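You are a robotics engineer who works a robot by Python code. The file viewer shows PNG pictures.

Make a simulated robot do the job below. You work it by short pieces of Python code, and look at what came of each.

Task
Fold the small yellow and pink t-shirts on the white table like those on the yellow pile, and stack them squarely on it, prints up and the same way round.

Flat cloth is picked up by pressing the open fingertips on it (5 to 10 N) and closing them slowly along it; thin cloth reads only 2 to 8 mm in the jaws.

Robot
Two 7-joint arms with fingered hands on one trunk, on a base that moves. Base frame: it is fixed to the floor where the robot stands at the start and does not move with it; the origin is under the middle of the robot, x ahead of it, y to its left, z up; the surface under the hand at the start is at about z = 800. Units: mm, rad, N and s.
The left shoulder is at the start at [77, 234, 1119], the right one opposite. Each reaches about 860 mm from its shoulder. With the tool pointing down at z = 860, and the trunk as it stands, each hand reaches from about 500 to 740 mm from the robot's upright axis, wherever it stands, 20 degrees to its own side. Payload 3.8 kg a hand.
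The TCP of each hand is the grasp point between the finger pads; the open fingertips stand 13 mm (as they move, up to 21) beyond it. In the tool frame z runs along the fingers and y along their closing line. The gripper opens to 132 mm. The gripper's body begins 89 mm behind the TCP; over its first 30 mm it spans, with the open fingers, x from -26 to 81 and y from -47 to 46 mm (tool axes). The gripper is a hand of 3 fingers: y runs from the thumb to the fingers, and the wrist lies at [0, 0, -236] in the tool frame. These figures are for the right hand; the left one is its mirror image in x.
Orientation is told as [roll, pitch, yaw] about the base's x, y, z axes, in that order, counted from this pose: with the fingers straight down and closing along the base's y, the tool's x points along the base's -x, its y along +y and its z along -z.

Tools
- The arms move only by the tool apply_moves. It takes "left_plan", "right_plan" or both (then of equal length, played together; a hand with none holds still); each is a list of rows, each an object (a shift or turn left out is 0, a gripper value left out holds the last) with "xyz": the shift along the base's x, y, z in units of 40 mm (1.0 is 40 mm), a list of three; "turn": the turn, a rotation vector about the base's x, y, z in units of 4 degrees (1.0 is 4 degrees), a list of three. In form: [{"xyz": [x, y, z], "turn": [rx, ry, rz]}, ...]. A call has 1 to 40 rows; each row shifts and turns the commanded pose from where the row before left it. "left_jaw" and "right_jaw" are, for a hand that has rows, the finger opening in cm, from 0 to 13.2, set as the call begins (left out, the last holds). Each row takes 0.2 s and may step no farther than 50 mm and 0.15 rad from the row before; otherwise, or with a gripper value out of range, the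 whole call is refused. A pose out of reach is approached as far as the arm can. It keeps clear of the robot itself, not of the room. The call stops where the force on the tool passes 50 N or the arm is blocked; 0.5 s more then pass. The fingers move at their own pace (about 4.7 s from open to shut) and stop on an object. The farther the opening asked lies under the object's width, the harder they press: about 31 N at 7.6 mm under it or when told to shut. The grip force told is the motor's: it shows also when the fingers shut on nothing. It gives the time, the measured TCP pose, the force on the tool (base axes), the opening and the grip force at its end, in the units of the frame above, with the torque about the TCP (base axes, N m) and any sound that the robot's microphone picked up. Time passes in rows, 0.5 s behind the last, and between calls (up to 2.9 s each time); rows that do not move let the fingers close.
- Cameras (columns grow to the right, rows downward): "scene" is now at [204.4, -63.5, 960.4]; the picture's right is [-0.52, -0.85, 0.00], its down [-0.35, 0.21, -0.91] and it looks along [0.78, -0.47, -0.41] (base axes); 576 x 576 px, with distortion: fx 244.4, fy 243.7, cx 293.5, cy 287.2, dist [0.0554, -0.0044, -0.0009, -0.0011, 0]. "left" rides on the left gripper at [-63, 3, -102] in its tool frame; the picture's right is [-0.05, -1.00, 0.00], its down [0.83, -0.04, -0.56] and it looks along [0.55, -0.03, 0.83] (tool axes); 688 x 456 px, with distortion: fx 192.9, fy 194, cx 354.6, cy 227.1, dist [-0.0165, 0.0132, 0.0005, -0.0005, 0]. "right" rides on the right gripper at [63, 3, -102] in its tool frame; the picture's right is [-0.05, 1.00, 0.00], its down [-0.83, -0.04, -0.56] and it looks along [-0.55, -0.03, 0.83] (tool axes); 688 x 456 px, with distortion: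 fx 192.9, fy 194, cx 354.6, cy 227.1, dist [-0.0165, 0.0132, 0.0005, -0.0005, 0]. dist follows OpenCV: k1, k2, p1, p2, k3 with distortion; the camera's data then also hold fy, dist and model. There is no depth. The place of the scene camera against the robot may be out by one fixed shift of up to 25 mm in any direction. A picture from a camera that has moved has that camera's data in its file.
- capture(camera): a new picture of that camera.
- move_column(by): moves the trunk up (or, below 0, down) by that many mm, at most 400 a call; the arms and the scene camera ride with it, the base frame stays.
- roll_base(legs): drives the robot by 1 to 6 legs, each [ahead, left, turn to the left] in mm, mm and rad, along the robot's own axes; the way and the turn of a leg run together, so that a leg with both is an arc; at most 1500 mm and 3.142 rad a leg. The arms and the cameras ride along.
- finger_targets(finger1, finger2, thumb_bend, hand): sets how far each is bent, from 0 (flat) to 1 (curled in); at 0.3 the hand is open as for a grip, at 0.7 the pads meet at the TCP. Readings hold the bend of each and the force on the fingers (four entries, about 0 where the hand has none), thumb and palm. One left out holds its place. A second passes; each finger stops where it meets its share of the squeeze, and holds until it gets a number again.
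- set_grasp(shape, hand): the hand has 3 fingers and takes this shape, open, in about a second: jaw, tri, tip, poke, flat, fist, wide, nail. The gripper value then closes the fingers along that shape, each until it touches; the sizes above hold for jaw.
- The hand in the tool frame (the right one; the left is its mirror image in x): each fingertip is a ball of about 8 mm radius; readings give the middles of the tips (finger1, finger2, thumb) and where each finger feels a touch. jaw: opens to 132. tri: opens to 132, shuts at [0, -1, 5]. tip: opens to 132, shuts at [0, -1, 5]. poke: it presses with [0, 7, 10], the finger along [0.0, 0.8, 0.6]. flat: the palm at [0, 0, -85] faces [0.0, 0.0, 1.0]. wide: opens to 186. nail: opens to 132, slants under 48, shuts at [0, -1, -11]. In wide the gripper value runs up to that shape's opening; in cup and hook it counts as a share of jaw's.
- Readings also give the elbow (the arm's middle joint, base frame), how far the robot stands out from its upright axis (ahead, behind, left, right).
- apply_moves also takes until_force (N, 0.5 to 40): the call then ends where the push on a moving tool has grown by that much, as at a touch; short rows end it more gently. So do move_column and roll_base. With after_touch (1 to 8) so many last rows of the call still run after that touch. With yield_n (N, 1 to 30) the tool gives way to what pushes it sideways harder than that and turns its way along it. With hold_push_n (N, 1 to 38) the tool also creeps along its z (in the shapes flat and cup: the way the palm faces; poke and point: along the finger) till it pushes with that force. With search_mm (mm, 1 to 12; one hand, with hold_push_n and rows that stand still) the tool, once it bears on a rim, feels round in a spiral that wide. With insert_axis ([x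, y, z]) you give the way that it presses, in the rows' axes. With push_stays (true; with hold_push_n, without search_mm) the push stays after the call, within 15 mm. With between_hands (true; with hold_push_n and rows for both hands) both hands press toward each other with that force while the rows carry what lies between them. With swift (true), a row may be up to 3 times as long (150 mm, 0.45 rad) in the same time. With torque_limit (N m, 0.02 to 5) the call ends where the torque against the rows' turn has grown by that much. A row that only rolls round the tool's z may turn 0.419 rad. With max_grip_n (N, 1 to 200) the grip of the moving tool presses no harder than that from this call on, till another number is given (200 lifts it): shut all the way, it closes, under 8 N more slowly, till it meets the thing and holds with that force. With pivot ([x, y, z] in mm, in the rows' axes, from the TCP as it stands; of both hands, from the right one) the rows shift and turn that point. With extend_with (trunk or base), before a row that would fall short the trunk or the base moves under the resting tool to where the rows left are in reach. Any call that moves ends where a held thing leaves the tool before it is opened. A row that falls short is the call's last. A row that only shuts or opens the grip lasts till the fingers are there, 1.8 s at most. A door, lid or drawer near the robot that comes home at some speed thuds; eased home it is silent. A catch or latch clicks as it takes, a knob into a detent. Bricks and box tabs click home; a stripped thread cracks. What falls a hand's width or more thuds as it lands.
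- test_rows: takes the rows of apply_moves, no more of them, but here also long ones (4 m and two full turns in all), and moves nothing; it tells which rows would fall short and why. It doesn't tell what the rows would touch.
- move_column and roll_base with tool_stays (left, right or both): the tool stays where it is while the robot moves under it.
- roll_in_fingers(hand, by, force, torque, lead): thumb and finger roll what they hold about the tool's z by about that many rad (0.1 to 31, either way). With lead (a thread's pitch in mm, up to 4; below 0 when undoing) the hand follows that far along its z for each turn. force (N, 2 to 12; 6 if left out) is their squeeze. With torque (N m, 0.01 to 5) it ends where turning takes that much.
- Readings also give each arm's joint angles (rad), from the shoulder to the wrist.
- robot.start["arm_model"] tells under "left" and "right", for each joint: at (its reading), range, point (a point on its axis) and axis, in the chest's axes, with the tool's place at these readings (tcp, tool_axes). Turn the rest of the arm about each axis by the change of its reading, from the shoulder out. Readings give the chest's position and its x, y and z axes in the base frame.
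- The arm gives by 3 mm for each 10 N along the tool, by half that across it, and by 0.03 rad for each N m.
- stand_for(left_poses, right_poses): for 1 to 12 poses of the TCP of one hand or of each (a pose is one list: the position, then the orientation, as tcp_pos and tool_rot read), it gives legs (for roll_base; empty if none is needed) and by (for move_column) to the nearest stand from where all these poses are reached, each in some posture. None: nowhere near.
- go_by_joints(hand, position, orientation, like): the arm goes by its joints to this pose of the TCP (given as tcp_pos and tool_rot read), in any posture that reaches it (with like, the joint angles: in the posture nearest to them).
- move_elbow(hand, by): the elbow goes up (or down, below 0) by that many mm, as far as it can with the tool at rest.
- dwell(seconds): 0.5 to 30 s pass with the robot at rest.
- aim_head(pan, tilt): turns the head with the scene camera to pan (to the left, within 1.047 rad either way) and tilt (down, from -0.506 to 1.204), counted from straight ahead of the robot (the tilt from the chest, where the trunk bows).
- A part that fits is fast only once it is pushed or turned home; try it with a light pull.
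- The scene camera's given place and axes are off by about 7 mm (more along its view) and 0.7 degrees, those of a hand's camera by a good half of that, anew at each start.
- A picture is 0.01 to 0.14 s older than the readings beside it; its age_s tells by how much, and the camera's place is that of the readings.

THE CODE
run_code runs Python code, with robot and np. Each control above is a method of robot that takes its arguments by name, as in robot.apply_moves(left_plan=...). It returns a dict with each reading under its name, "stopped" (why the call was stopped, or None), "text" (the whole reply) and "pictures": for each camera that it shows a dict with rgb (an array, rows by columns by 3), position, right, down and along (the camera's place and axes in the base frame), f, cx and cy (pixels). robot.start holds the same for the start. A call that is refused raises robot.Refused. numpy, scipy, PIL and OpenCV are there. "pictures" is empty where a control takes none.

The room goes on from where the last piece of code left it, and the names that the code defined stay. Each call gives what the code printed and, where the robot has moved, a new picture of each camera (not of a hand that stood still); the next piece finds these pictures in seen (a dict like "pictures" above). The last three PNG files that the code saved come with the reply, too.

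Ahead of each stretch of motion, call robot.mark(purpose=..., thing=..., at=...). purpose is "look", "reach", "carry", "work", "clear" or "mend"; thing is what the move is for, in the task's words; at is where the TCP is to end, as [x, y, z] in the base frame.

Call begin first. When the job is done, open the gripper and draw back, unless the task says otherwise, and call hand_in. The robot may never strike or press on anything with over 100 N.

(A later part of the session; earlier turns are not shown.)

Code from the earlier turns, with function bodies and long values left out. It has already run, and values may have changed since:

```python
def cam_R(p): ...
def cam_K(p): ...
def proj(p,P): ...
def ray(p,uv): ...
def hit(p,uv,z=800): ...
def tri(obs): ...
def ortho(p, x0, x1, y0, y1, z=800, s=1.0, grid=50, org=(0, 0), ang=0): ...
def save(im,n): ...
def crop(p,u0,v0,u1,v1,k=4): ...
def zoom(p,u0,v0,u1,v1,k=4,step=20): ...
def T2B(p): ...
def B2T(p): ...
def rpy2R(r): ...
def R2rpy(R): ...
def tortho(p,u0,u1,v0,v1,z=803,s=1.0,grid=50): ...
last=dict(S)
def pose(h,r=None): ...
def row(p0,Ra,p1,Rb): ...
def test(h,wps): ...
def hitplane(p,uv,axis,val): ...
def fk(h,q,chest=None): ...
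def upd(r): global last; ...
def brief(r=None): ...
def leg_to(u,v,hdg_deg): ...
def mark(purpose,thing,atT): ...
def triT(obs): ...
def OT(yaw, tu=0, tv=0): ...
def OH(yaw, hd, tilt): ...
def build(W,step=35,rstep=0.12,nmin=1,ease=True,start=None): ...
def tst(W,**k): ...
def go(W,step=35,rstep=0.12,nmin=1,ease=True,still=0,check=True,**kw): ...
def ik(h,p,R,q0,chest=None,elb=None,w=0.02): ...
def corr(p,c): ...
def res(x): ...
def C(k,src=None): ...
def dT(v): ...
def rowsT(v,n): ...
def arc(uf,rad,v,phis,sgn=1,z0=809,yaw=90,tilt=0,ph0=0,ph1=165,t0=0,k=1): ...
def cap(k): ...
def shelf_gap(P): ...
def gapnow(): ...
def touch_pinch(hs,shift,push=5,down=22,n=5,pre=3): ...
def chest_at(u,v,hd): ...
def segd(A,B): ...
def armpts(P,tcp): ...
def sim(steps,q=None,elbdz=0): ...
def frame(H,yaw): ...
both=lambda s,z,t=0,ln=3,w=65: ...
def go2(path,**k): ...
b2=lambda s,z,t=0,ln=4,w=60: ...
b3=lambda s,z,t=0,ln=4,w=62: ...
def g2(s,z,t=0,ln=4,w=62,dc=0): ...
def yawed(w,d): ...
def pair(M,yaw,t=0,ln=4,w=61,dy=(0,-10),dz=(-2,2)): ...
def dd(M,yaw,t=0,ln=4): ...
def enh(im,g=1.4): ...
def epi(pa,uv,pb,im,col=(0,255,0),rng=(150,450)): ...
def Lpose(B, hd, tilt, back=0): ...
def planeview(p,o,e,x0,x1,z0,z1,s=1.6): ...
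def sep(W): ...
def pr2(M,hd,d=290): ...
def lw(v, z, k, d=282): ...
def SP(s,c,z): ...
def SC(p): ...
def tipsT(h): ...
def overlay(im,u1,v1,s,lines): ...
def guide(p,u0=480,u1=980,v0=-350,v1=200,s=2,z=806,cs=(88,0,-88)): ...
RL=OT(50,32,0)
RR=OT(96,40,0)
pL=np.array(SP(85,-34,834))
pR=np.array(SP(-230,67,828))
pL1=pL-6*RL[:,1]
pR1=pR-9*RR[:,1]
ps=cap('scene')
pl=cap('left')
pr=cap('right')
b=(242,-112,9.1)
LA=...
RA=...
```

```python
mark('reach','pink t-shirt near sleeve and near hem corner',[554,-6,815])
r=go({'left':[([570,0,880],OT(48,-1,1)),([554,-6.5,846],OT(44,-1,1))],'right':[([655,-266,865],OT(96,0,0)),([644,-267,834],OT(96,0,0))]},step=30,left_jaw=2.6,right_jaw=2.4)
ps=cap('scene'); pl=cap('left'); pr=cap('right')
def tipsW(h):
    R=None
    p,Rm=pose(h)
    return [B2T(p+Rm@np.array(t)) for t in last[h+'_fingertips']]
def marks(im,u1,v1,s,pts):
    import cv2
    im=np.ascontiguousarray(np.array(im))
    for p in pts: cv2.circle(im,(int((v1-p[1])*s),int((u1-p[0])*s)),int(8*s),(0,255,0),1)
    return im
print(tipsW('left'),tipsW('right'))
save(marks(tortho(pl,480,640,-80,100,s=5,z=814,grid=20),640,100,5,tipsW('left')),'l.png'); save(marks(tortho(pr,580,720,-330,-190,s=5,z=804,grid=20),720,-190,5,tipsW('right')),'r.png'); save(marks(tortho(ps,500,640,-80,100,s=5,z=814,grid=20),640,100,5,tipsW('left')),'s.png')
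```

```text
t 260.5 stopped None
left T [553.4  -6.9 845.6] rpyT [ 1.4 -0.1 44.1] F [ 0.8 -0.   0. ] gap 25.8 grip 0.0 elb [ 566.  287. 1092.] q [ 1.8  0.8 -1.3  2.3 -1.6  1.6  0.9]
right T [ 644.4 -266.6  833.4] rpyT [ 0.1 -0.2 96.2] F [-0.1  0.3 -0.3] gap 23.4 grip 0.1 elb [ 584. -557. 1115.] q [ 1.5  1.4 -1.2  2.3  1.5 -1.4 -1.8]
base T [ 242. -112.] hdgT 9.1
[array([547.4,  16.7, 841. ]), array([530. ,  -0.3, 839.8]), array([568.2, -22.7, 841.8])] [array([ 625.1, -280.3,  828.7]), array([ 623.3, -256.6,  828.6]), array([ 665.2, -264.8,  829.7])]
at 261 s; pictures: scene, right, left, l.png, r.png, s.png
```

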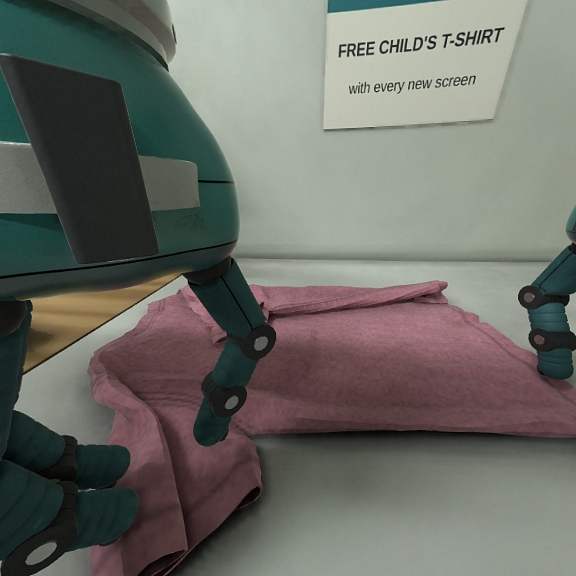

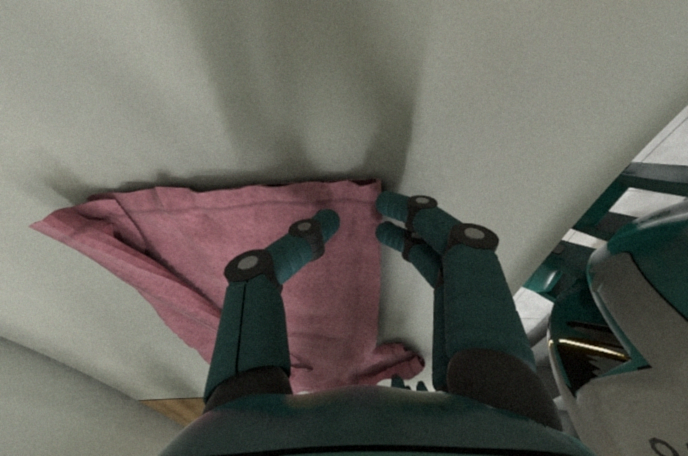

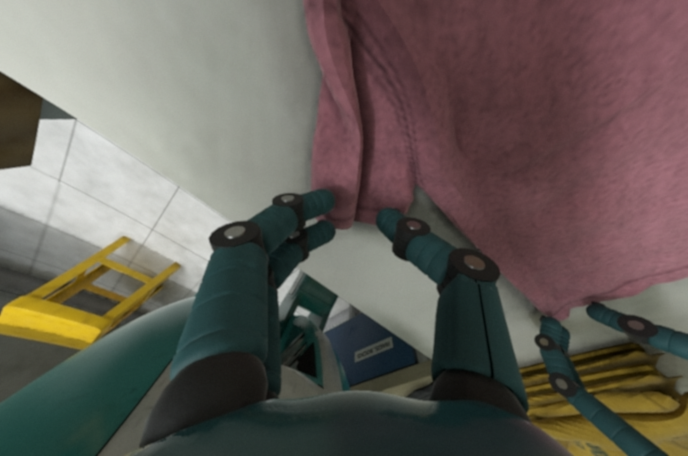

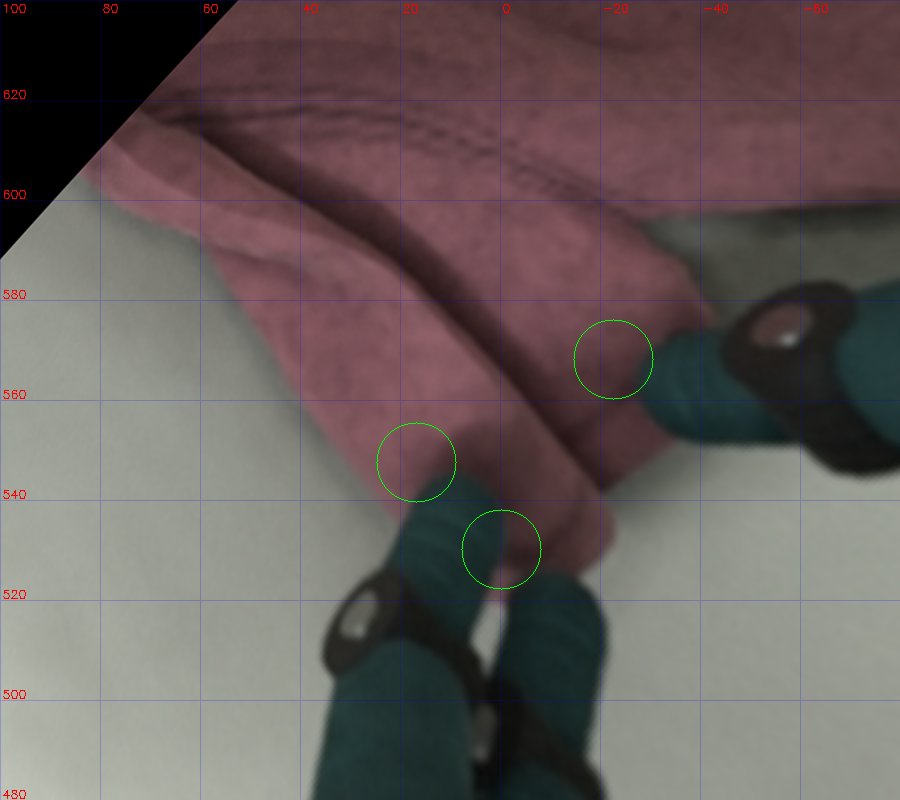

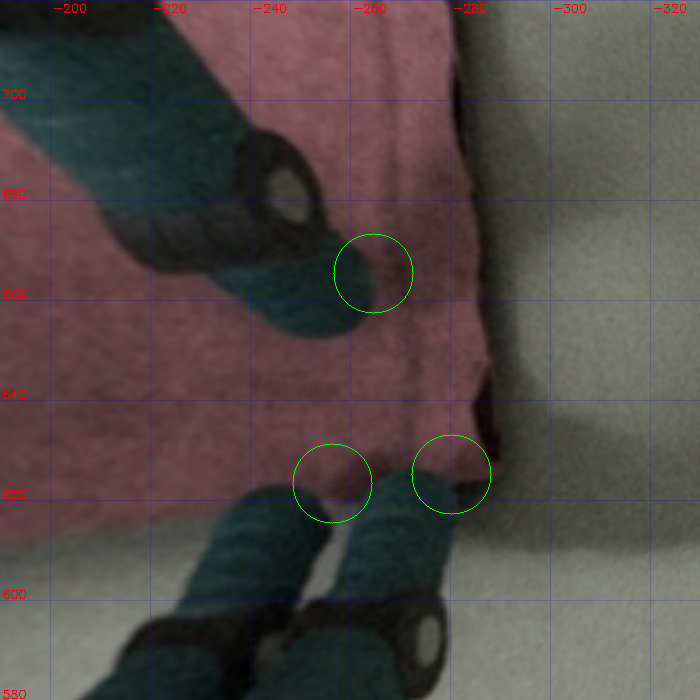

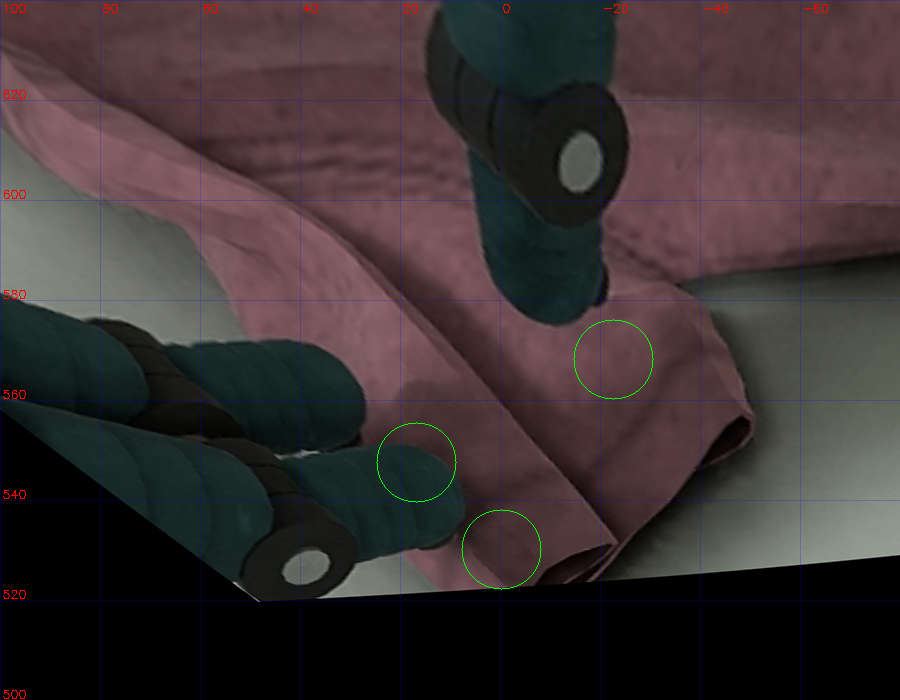

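```python
r=go({'left':[([558,-7.5,826],OT(44,-1,1))],'right':[([643.5,-266,825],OT(96,0,0))]},step=30)
r=touch_pinch(['left'],{'left':[-10.7,11.2,0]},push=3,down=20)
r=touch_pinch(['right'],{'right':[14,1.5,0]},push=6,down=16)
print(tipsT('left'),tipsT('right'))
mark('work','pink t-shirt near side fold',SP(85,32,845))
r=go({'left':[([545,6,830],OT(46,-1,1)),([533,24,852],OT(58,-3,0))],'right':[(SP(-235,-112,820),OT(96,-2,0)),(SP(-235,-111,827),OT(96,-4,0))]},step=20)
ps=cap('scene'); pl=cap('left'); pr=cap('right')
save(enh(crop(pl,230,20,520,300,k=4)),'l.png'); save(enh(crop(pr,250,130,480,300,k=5)),'r.png'); save(zoom(ps,0,280,330,576,k=3,step=20),'s.png')
```

```text
t 261.1 stopped None
left T [558.6  -7.1 825.4] rpyT [ 1.7  0.4 44.2] F [ 0.7 -0.1  0.3] gap 25.8 grip 0.0 elb [ 566.  287. 1079.] q [ 1.7  0.8 -1.3  2.2 -1.7  1.5  0.9]
right T [ 644.2 -265.7  824.7] rpyT [ 0.1  0.3 95.7] F [-0.1  0.1 -0.2] gap 23.4 grip 0.1 elb [ 588. -554. 1110.] q [ 1.5  1.4 -1.2  2.3  1.5 -1.4 -1.8]
base T [ 242. -112.] hdgT 9.1
stopped in row 6 (left hand): the force on the tool changed by as much as was asked; the commanded pose now lies on the row's line, as far along as the tool got
t 263.6 stopped None
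left T [558.8  -7.5 814.6] rpyT [ 1.7  0.3 44.2] F [ 1.1 -0.1  3. ] gap 25.6 grip 0.1 elb [ 565.  287. 1071.] q [ 1.7  0.8 -1.4  2.2 -1.7  1.5  0.9]
right T [ 643.9 -265.9  825. ] rpyT [ 0.1  0.3 95.7] F [-0.4  0.2 -0.3] gap 23.4 grip 0.0 elb [ 586. -554. 1110.] q [ 1.5  1.4 -1.2  2.3  1.5 -1.4 -1.8]
base T [ 242. -112.] hdgT 9.1
t 265.7 stopped None
left T [547.9   3.8 815.7] rpyT [ 1.6  0.3 44.2] F [ 1.2 -0.5  2.5] gap 0.0 grip 31.1 elb [ 558.  298. 1072.] q [ 1.7  0.8 -1.4  2.3 -1.7  1.5  0.9]
right T [ 643.8 -265.9  825. ] rpyT [ 0.1  0.3 95.7] F [-0.3  0.1 -0.3] gap 23.4 grip 0.1 elb [ 586. -554. 1110.] q [ 1.5  1.4 -1.2  2.3  1.5 -1.4 -1.8]
base T [ 242. -112.] hdgT 9.1
stopped in row 5 (right hand): the force on the tool changed by as much as was asked; the commanded pose now lies on the row's line, as far along as the tool got
t 268.7 stopped None
left T [547.6   3.8 816.3] rpyT [ 1.6  0.3 44.2] F [ 1.3 -0.3  1.3] gap 0.0 grip 30.7 elb [ 558.  298. 1072.] q [ 1.7  0.8 -1.4  2.3 -1.7  1.5  0.9]
right T [ 644.1 -265.6  816.5] rpyT [ 0.1  0.2 95.7] F [-0.2 -0.1  5. ] gap 24.1 grip 0.0 elb [ 587. -554. 1105.] q [ 1.5  1.4 -1.2  2.3  1.4 -1.4 -1.8]
base T [ 242. -112.] hdgT 9.1
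t 271.0 stopped None
left T [547.5   3.8 816.5] rpyT [ 1.6  0.3 44.2] F [ 1.1 -0.5  1.2] gap 0.0 grip 30.8 elb [ 558.  298. 1072.] q [ 1.7  0.8 -1.3  2.3 -1.7  1.5  0.9]
right T [ 657.6 -264.7  816.6] rpyT [ 0.1  0.2 95.7] F [-0.2  0.5  3.4] gap 0.0 grip 31.0 elb [ 590. -551. 1104.] q [ 1.5  1.3 -1.2  2.3  1.4 -1.4 -1.8]
base T [ 242. -112.] hdgT 9.1
[[-11.9, 4.0, 5.7], [11.8, -1.3, 2.6], [0.5, -6.9, 4.9]] [[11.9, -4.8, 1.0], [-10.9, 4.8, 5.3], [-0.4, 2.9, 0.6]]
t 272.1 stopped None
left T [533.1  24.4 851.5] rpyT [ 2.5  1.6 58.3] F [ 0.9 -0.  -0.2] gap 0.0 grip 31.5 elb [ 544.  324. 1092.] q [ 1.7  0.9 -1.2  2.4 -1.6  1.6  1.1]
right T [ 662.2 -267.3  825.9] rpyT [ 3.9 -0.4 96. ] F [-0.2  0.6 -0.4] gap 0.0 grip 31.1 elb [ 591. -549. 1108.] q [ 1.5  1.4 -1.2  2.2  1.6 -1.4 -1.9]
base T [ 242. -112.] hdgT 9.1
at 272 s; pictures: scene, right, left, l.png, r.png, s.png
```

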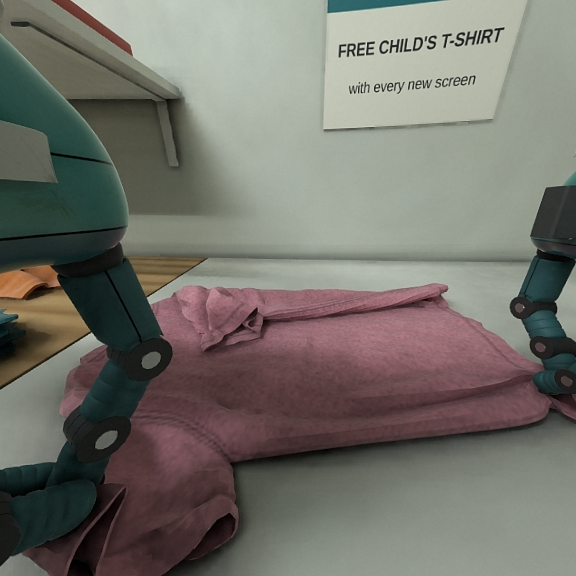

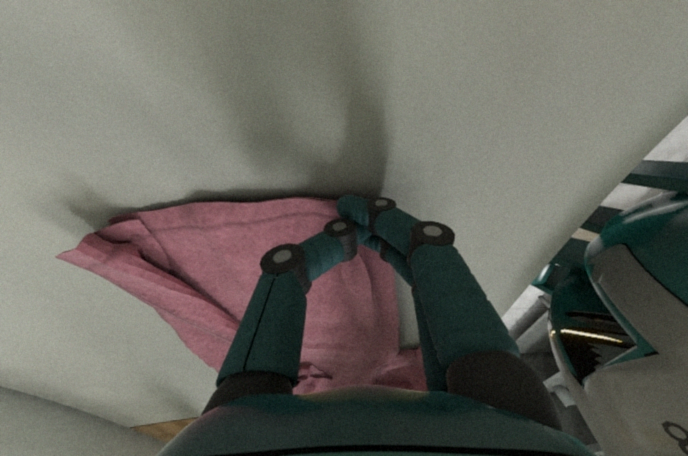

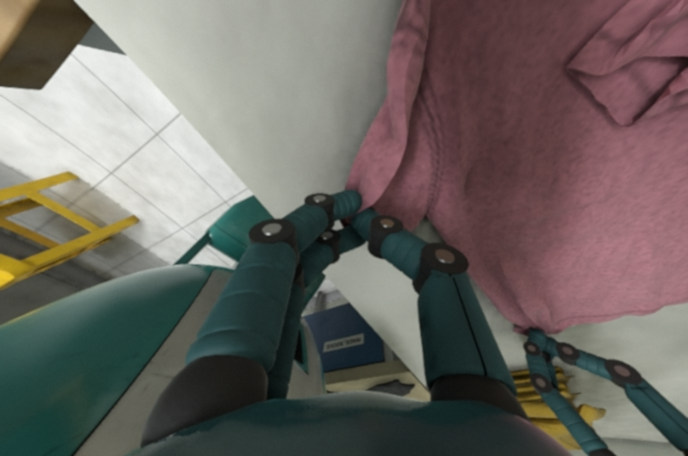

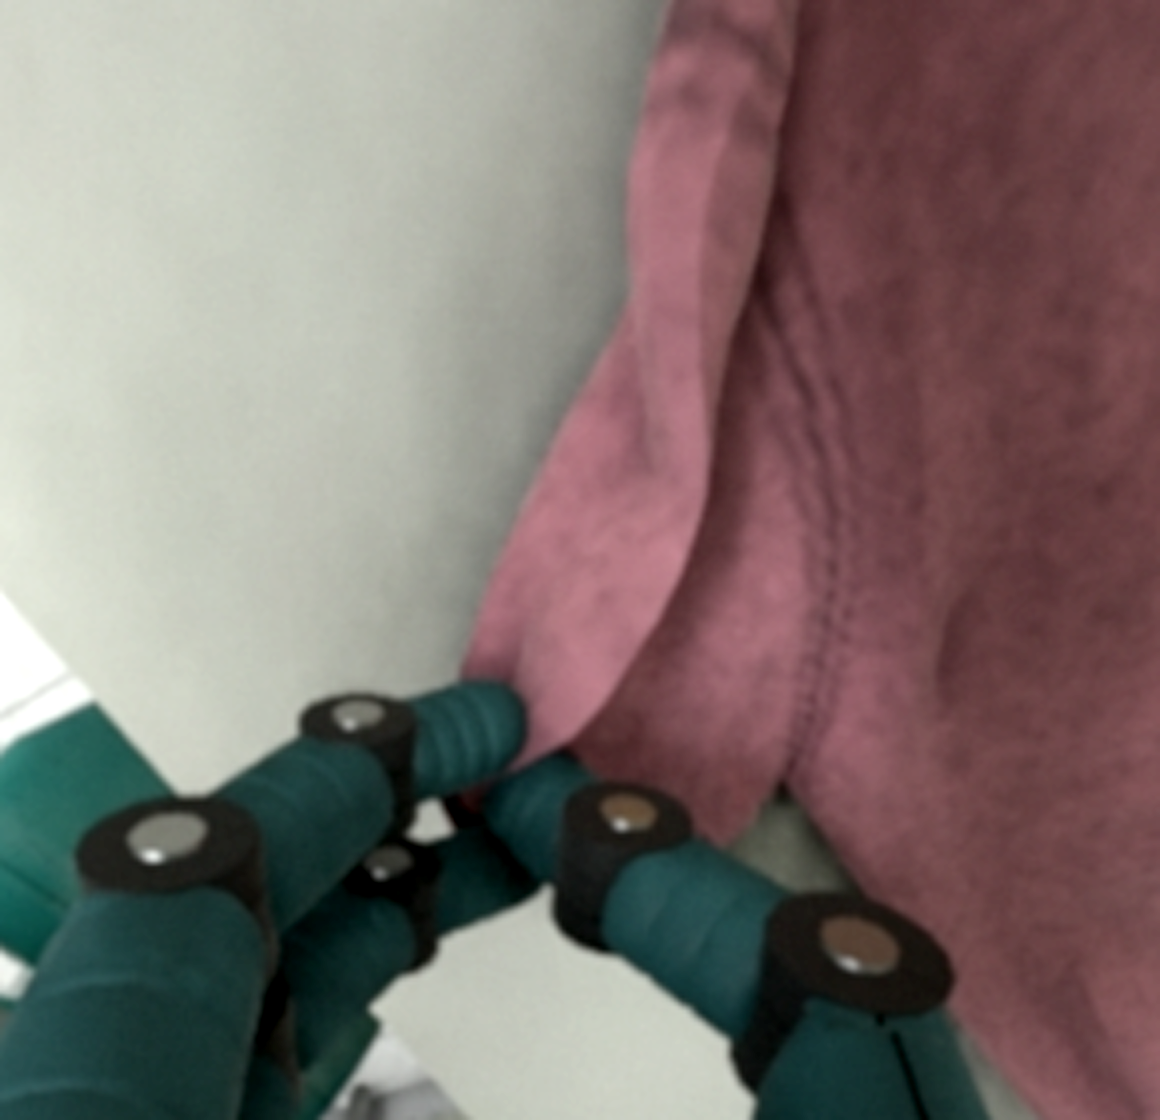

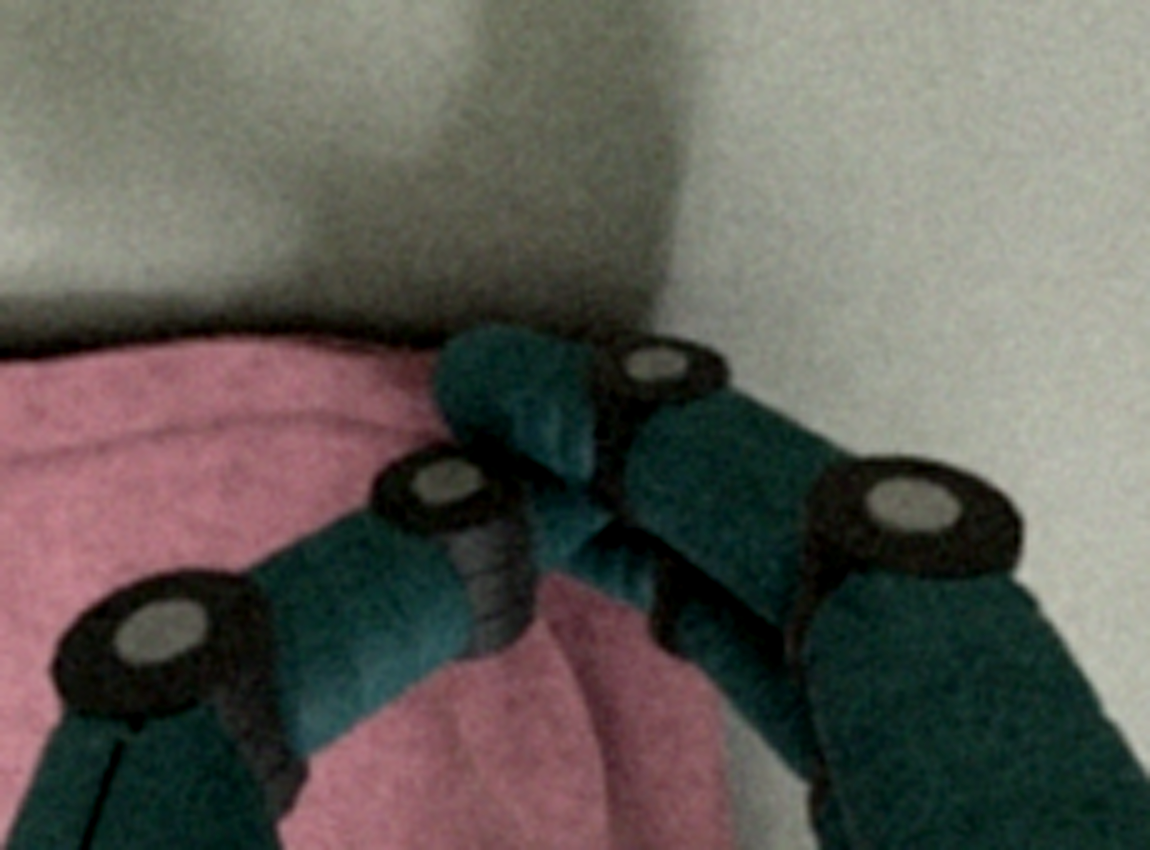

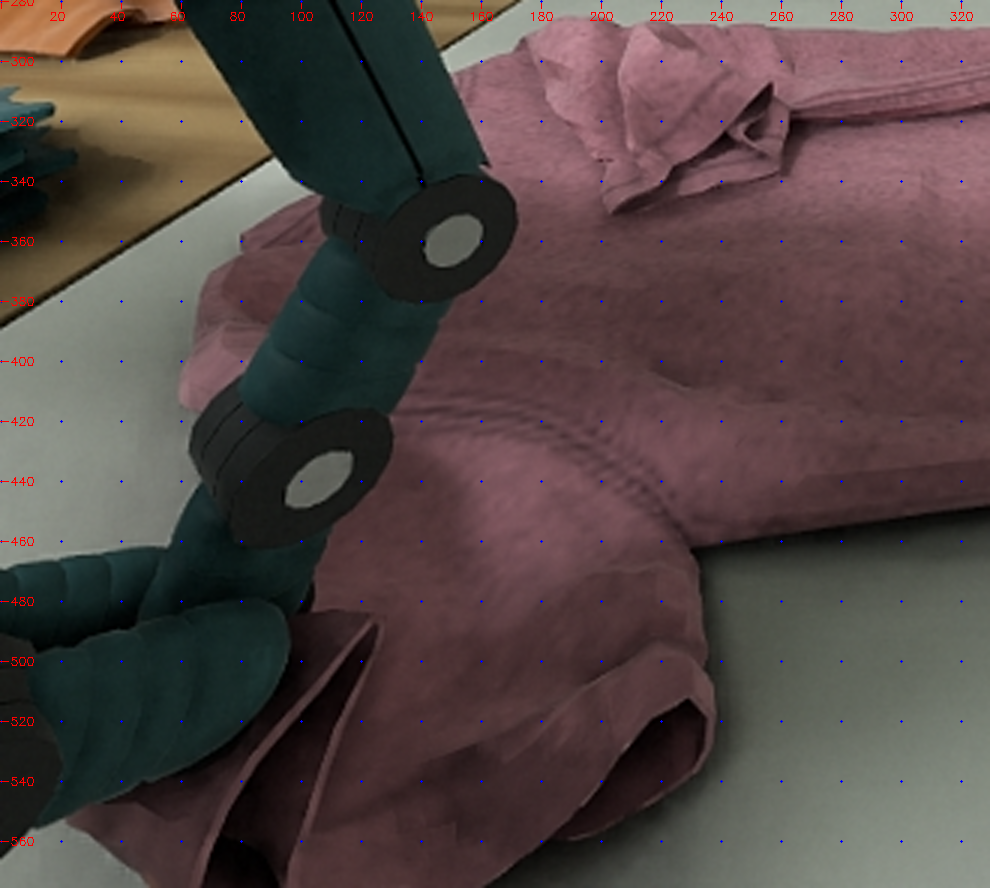

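```python
brief()
ps=cap('scene'); pl=cap('left'); pr=cap('right')
print(tipsT('left'),tipsT('right'))
save(guide(ps),'g.png'); save(guide(pr),'r.png'); save(enh(zoom(ps,440,330,576,450,k=8,step=20)),'s.png')
```

```text
t 272.1 stopped None
left T [533.1  24.4 851.5] rpyT [ 2.5  1.6 58.3] F [ 0.9 -0.  -0.2] gap 0.0 grip 31.5 elb [ 544.  324. 1092.] q [ 1.7  0.9 -1.2  2.4 -1.6  1.6  1.1]
right T [ 662.2 -267.3  825.9] rpyT [ 3.9 -0.4 96. ] F [-0.2  0.6 -0.4] gap 0.0 grip 31.1 elb [ 591. -549. 1108.] q [ 1.5  1.4 -1.2  2.2  1.6 -1.4 -1.9]
base T [ 242. -112.] hdgT 9.1
[[-11.9, 4.0, 5.7], [11.8, -1.3, 2.6], [0.2, -7.0, 3.9]] [[11.9, -4.8, 1.0], [-10.9, 4.8, 5.3], [-0.4, 2.9, 0.6]]
at 272 s; pictures: g.png, r.png, s.png
```

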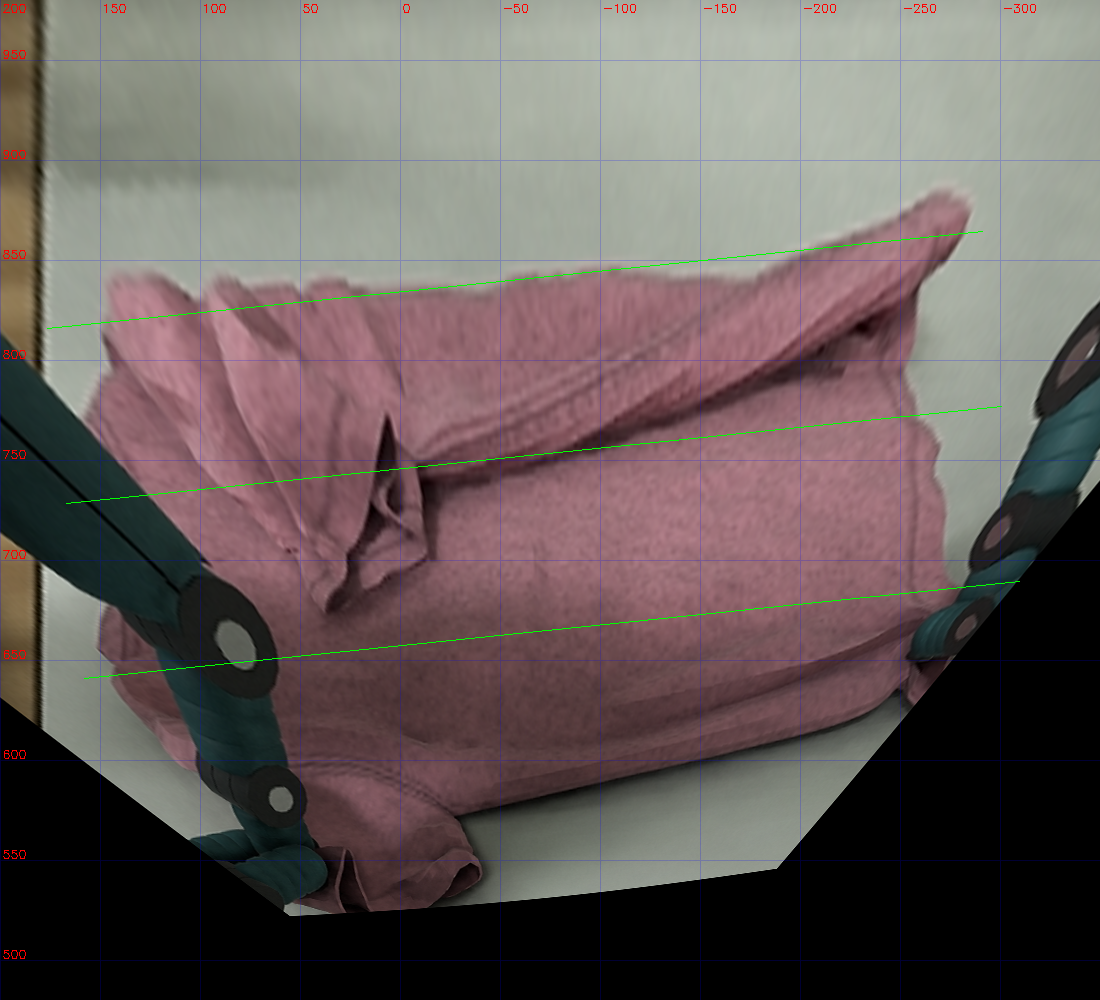

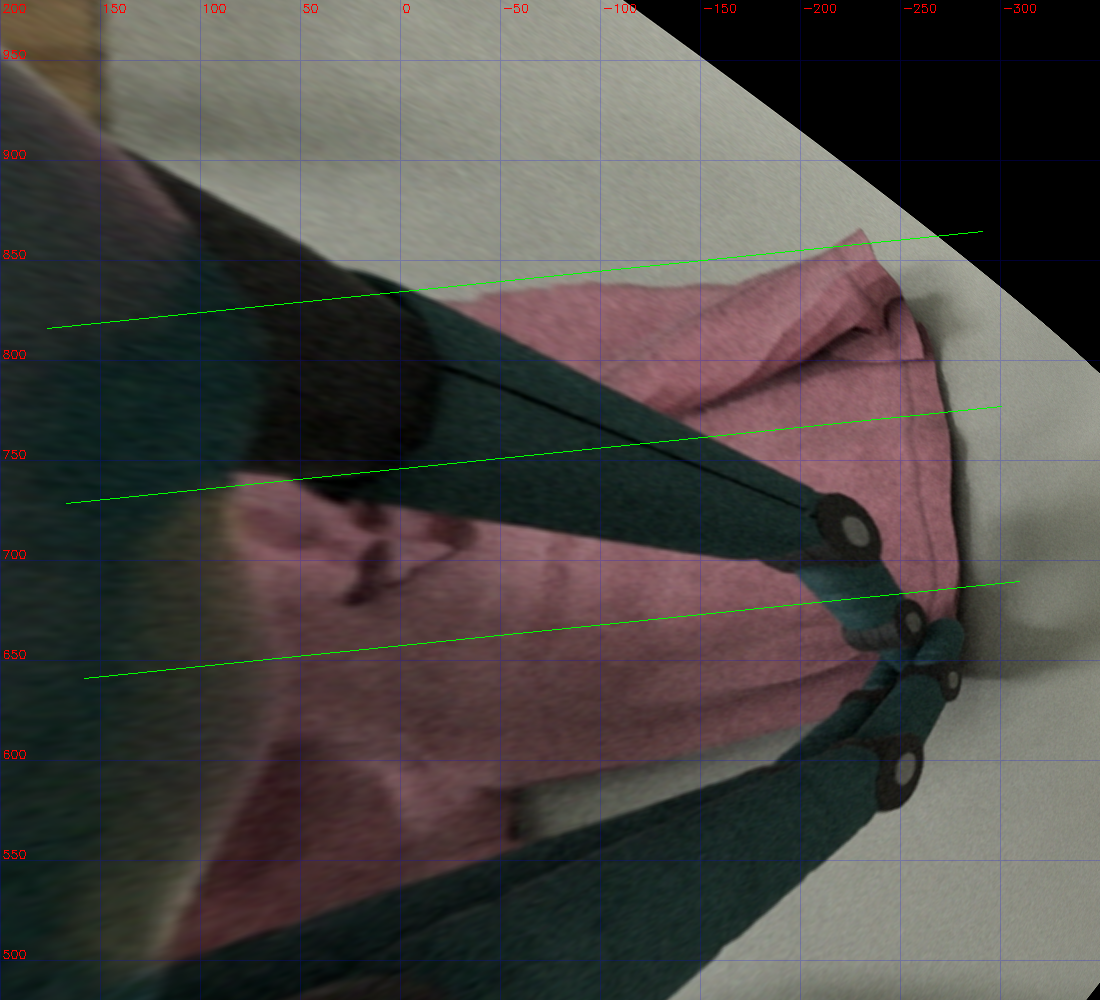

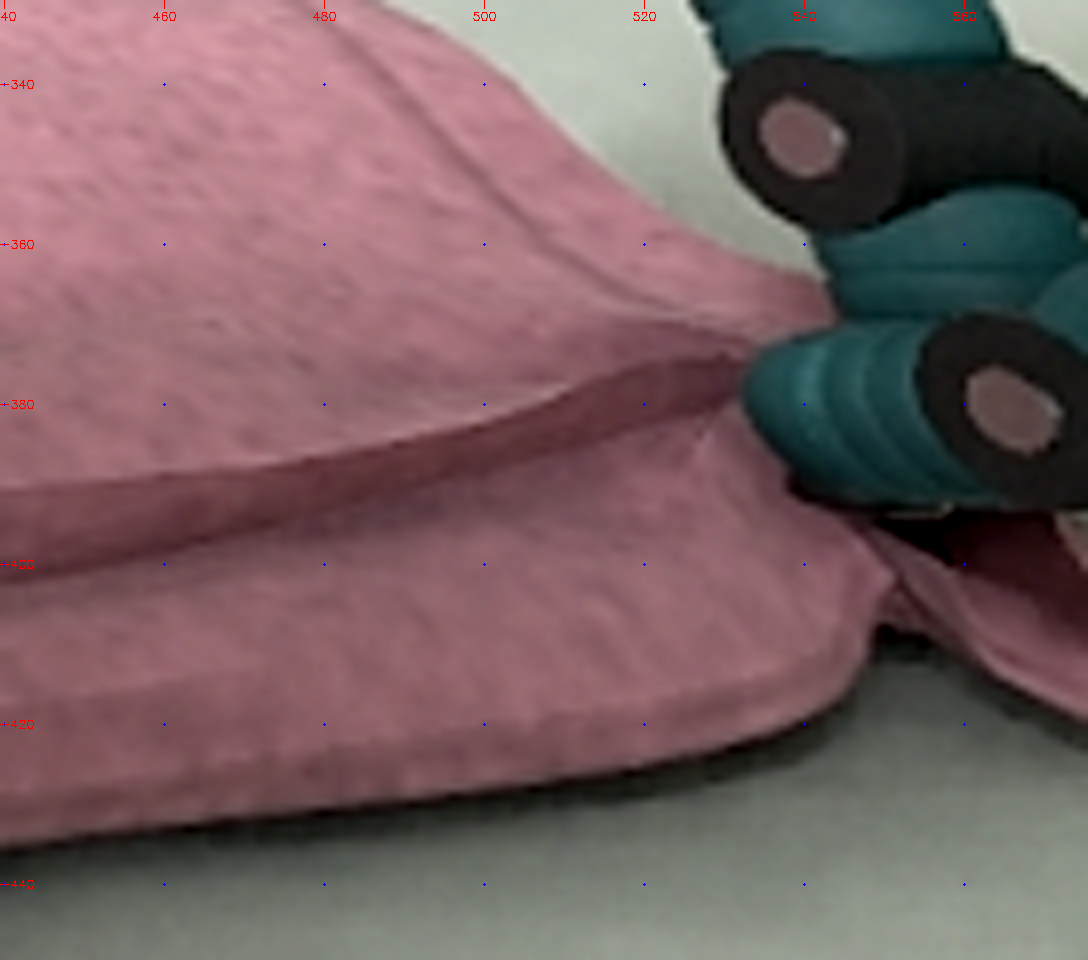

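```python
mark('mend','pink t-shirt near hem corner',[642,-255,817])
r=go({'right':[([655,-263,822],OT(98,0,0))]},nmin=4,ease=False,still=1,right_jaw=2.6)
r=go({'right':[([645,-256,836],OT(99,0,0))]},step=20)
ps=cap('scene'); pr=cap('right')
print(tipsW('right'))
save(marks(tortho(pr,570,730,-320,-170,s=5,z=804,grid=20),730,-170,5,tipsW('right')),'r.png'); save(enh(zoom(ps,440,330,576,450,k=8,step=20)),'s.png'); save(guide(ps),'g.png')
```

```text
t 273.4 stopped None
left T [533.2  24.2 851.3] rpyT [ 2.6  1.6 58.2] F [ 0.9 -0.1 -0.3] gap 0.0 grip 31.3 elb [ 544.  323. 1092.] q [ 1.7  0.9 -1.2  2.4 -1.6  1.6  1.1]
right T [ 654.1 -263.   821.4] rpyT [ 0.3  0.2 98. ] F [-0.1  0.5 -0.4] gap 26.6 grip 0.1 elb [ 591. -551. 1105.] q [ 1.5  1.3 -1.2  2.3  1.5 -1.4 -1.8]
base T [ 242. -112.] hdgT 9.1
t 274.2 stopped None
left T [533.2  24.3 851.2] rpyT [ 2.6  1.6 58.2] F [ 0.8 -0.  -0.1] gap 0.0 grip 31.6 elb [ 544.  323. 1092.] q [ 1.7  0.9 -1.2  2.4 -1.6  1.6  1.1]
right T [ 645.8 -256.   835.9] rpyT [-0.3  0.2 99. ] F [ 0.1  0.1 -0.4] gap 26.7 grip 0.1 elb [ 593. -548. 1110.] q [ 1.5  1.3 -1.2  2.3  1.5 -1.4 -1.8]
base T [ 242. -112.] hdgT 9.1
[array([ 626.6, -271.3,  831.1]), array([ 624.1, -247.1,  830.6]), array([ 667.4, -252.7,  831.9])]
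at 274 s; pictures: scene, right, r.png, s.png, g.png
```

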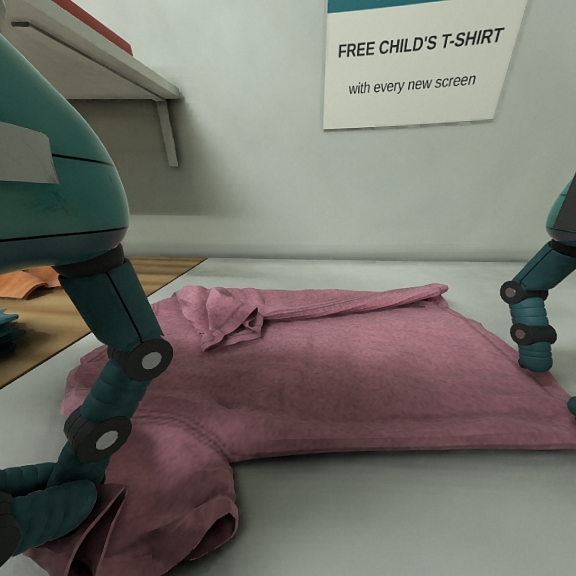

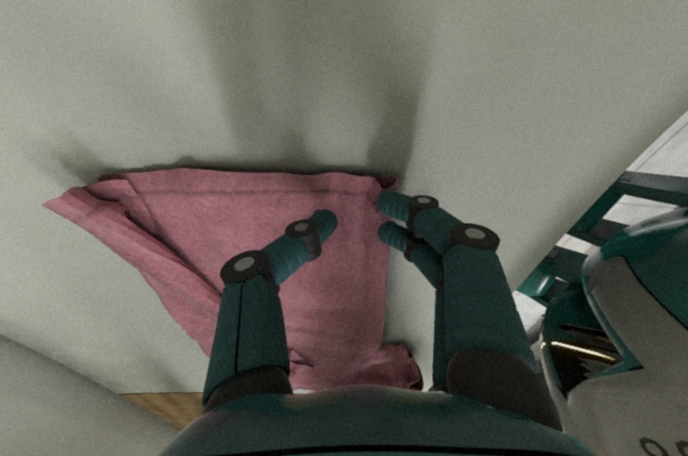

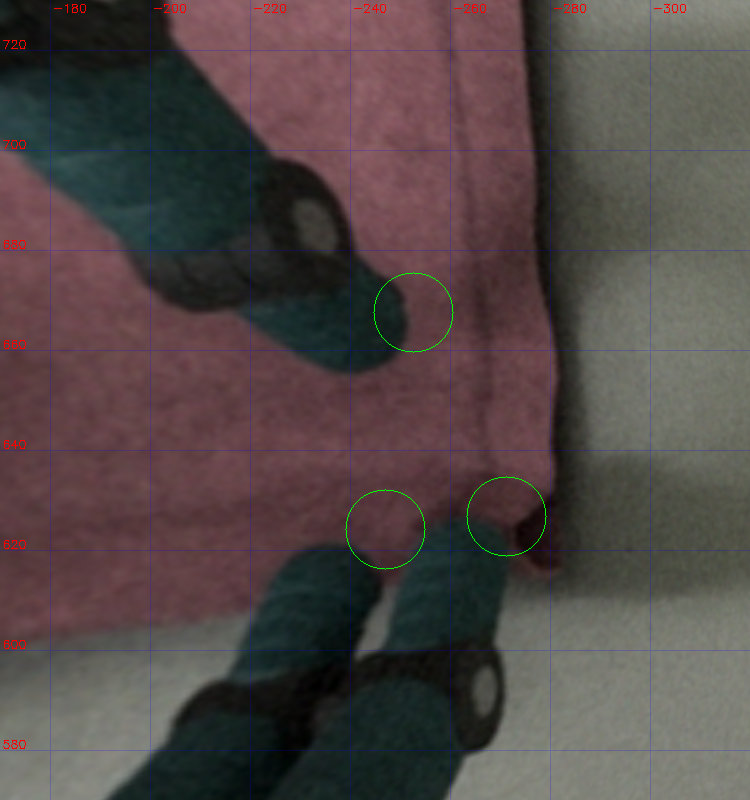

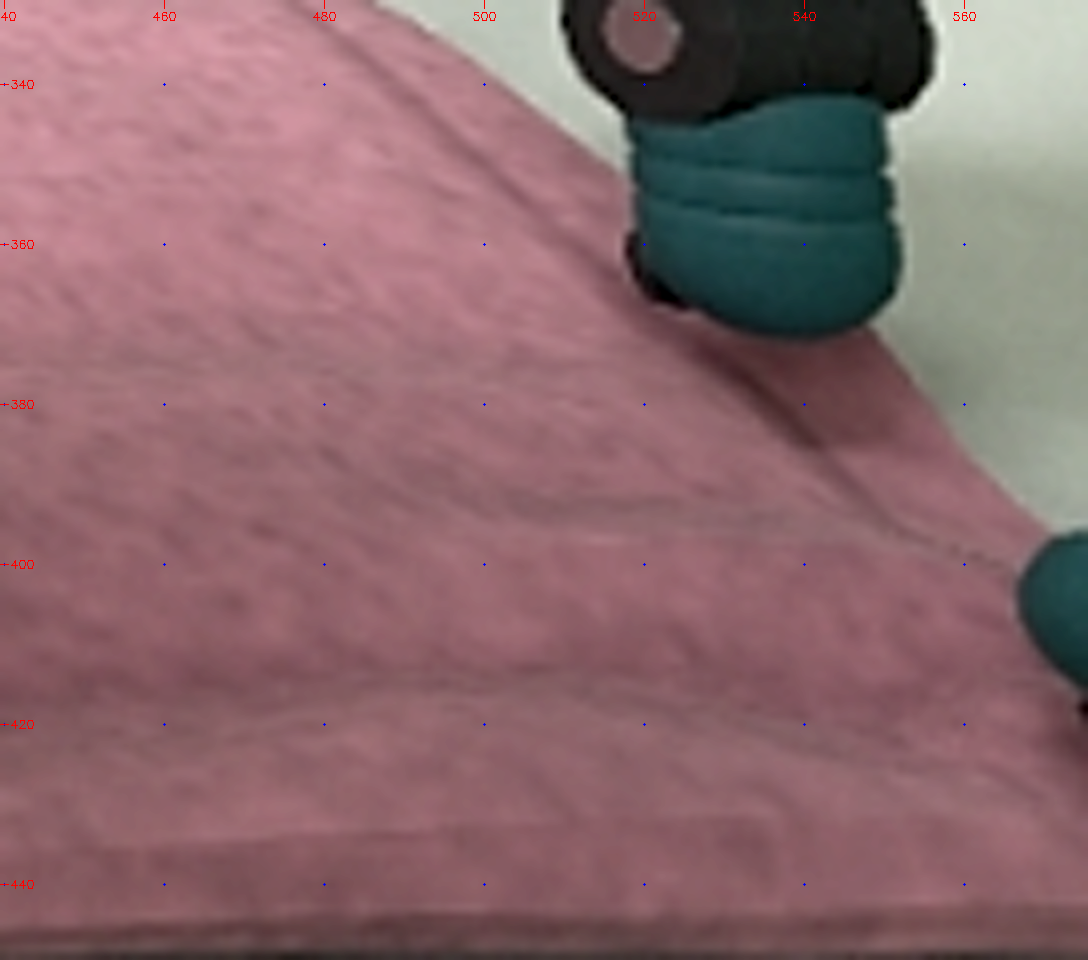

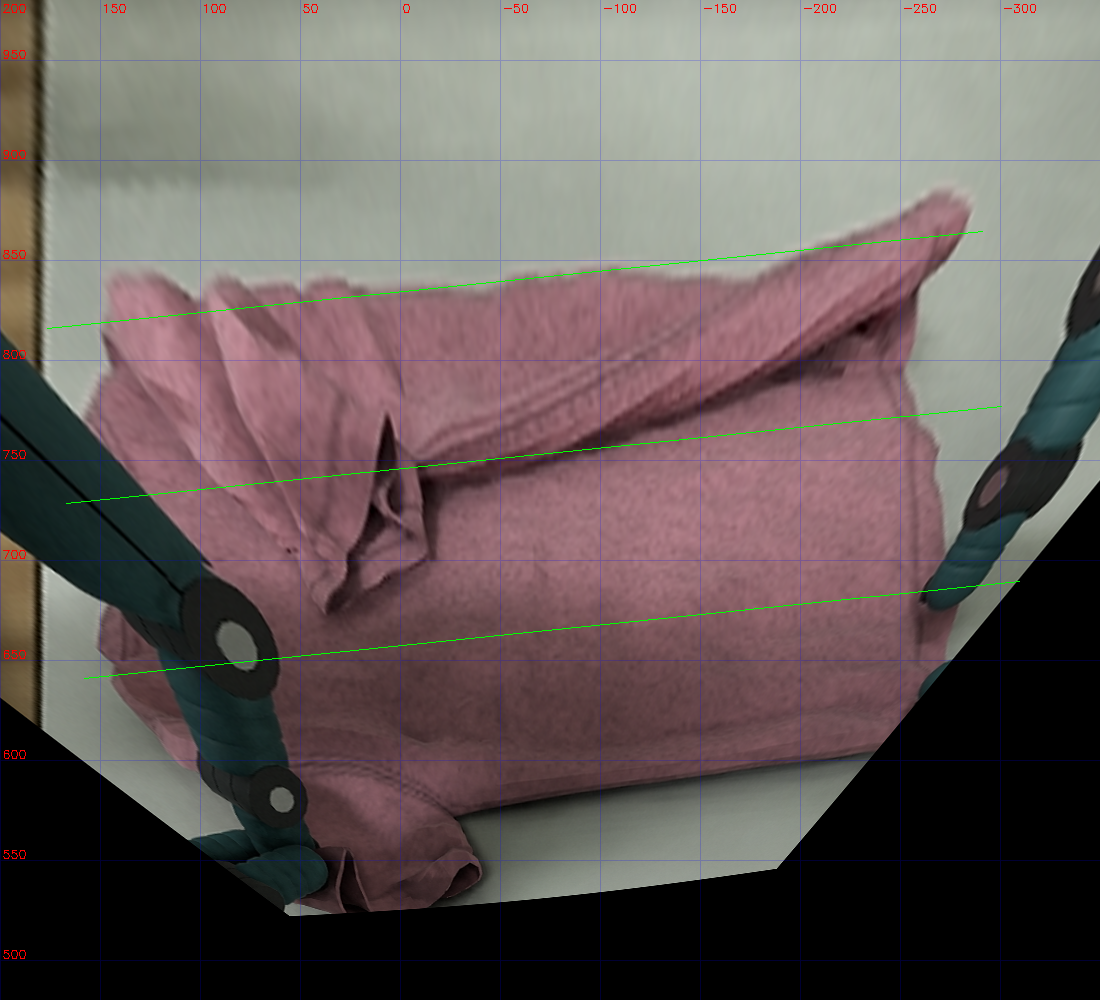

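```python
O_=np.array([734,-15.]); A_=np.array([-0.12,0.9928]); N_=np.array([0.9928,0.12])
r=go({'right':[([632,-252,826],OT(98,0,0))]},step=20)
r=touch_pinch(['right'],{'right':[15.5,2,0]},push=6,down=16)
print(tipsT('right'))
ps=cap('scene'); pr=cap('right')
save(enh(crop(pr,250,130,480,300,k=5)),'r.png'); save(enh(zoom(ps,440,330,576,470,k=7,step=20)),'s.png')
```

```text
t 275.1 stopped None
left T [533.3  24.3 851.2] rpyT [ 2.6  1.6 58.2] F [ 1.  -0.2 -0.2] gap 0.0 grip 30.9 elb [ 544.  323. 1092.] q [ 1.7  0.9 -1.2  2.4 -1.6  1.6  1.1]
right T [ 631.3 -251.9  826.4] rpyT [ 0.1 -0.4 98. ] F [ 0.3  0.3 -0.3] gap 26.7 grip 0.0 elb [ 594. -547. 1104.] q [ 1.5  1.3 -1.2  2.4  1.4 -1.4 -1.7]
base T [ 242. -112.] hdgT 9.1
stopped in row 5 (right hand): the force on the tool changed by as much as was asked; the commanded pose now lies on the row's line, as far along as the tool got
t 277.5 stopped None
left T [533.1  24.3 851.2] rpyT [ 2.6  1.6 58.2] F [ 0.9 -0.  -0.3] gap 0.0 grip 31.4 elb [ 544.  323. 1092.] q [ 1.7  0.9 -1.2  2.4 -1.6  1.6  1.1]
right T [ 632.1 -252.1  816.4] rpyT [-0.2 -0.4 97.9] F [ 0.7 -0.2  3.9] gap 25.6 grip 0.0 elb [ 594. -548. 1098.] q [ 1.5  1.3 -1.2  2.4  1.4 -1.4 -1.7]
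base T [ 242. -112.] hdgT 9.1
t 279.5 stopped None
left T [533.1  24.4 851.2] rpyT [ 2.6  1.6 58.2] F [ 0.9  0.  -0.3] gap 0.0 grip 31.1 elb [ 544.  323. 1092.] q [ 1.7  0.9 -1.2  2.4 -1.6  1.6  1.1]
right T [ 647.8 -249.6  816.2] rpyT [ 0.1 -0.4 98. ] F [-0.2  0.9  3.3] gap 0.0 grip 31.6 elb [ 597. -543. 1097.] q [ 1.5  1.3 -1.2  2.3  1.4 -1.4 -1.8]
base T [ 242. -112.] hdgT 9.1
[[12.7, 5.6, 5.7], [-11.7, 5.3, 5.6], [0.5, -7.5, 4.7]]
at 280 s; pictures: scene, right, r.png, s.png
```

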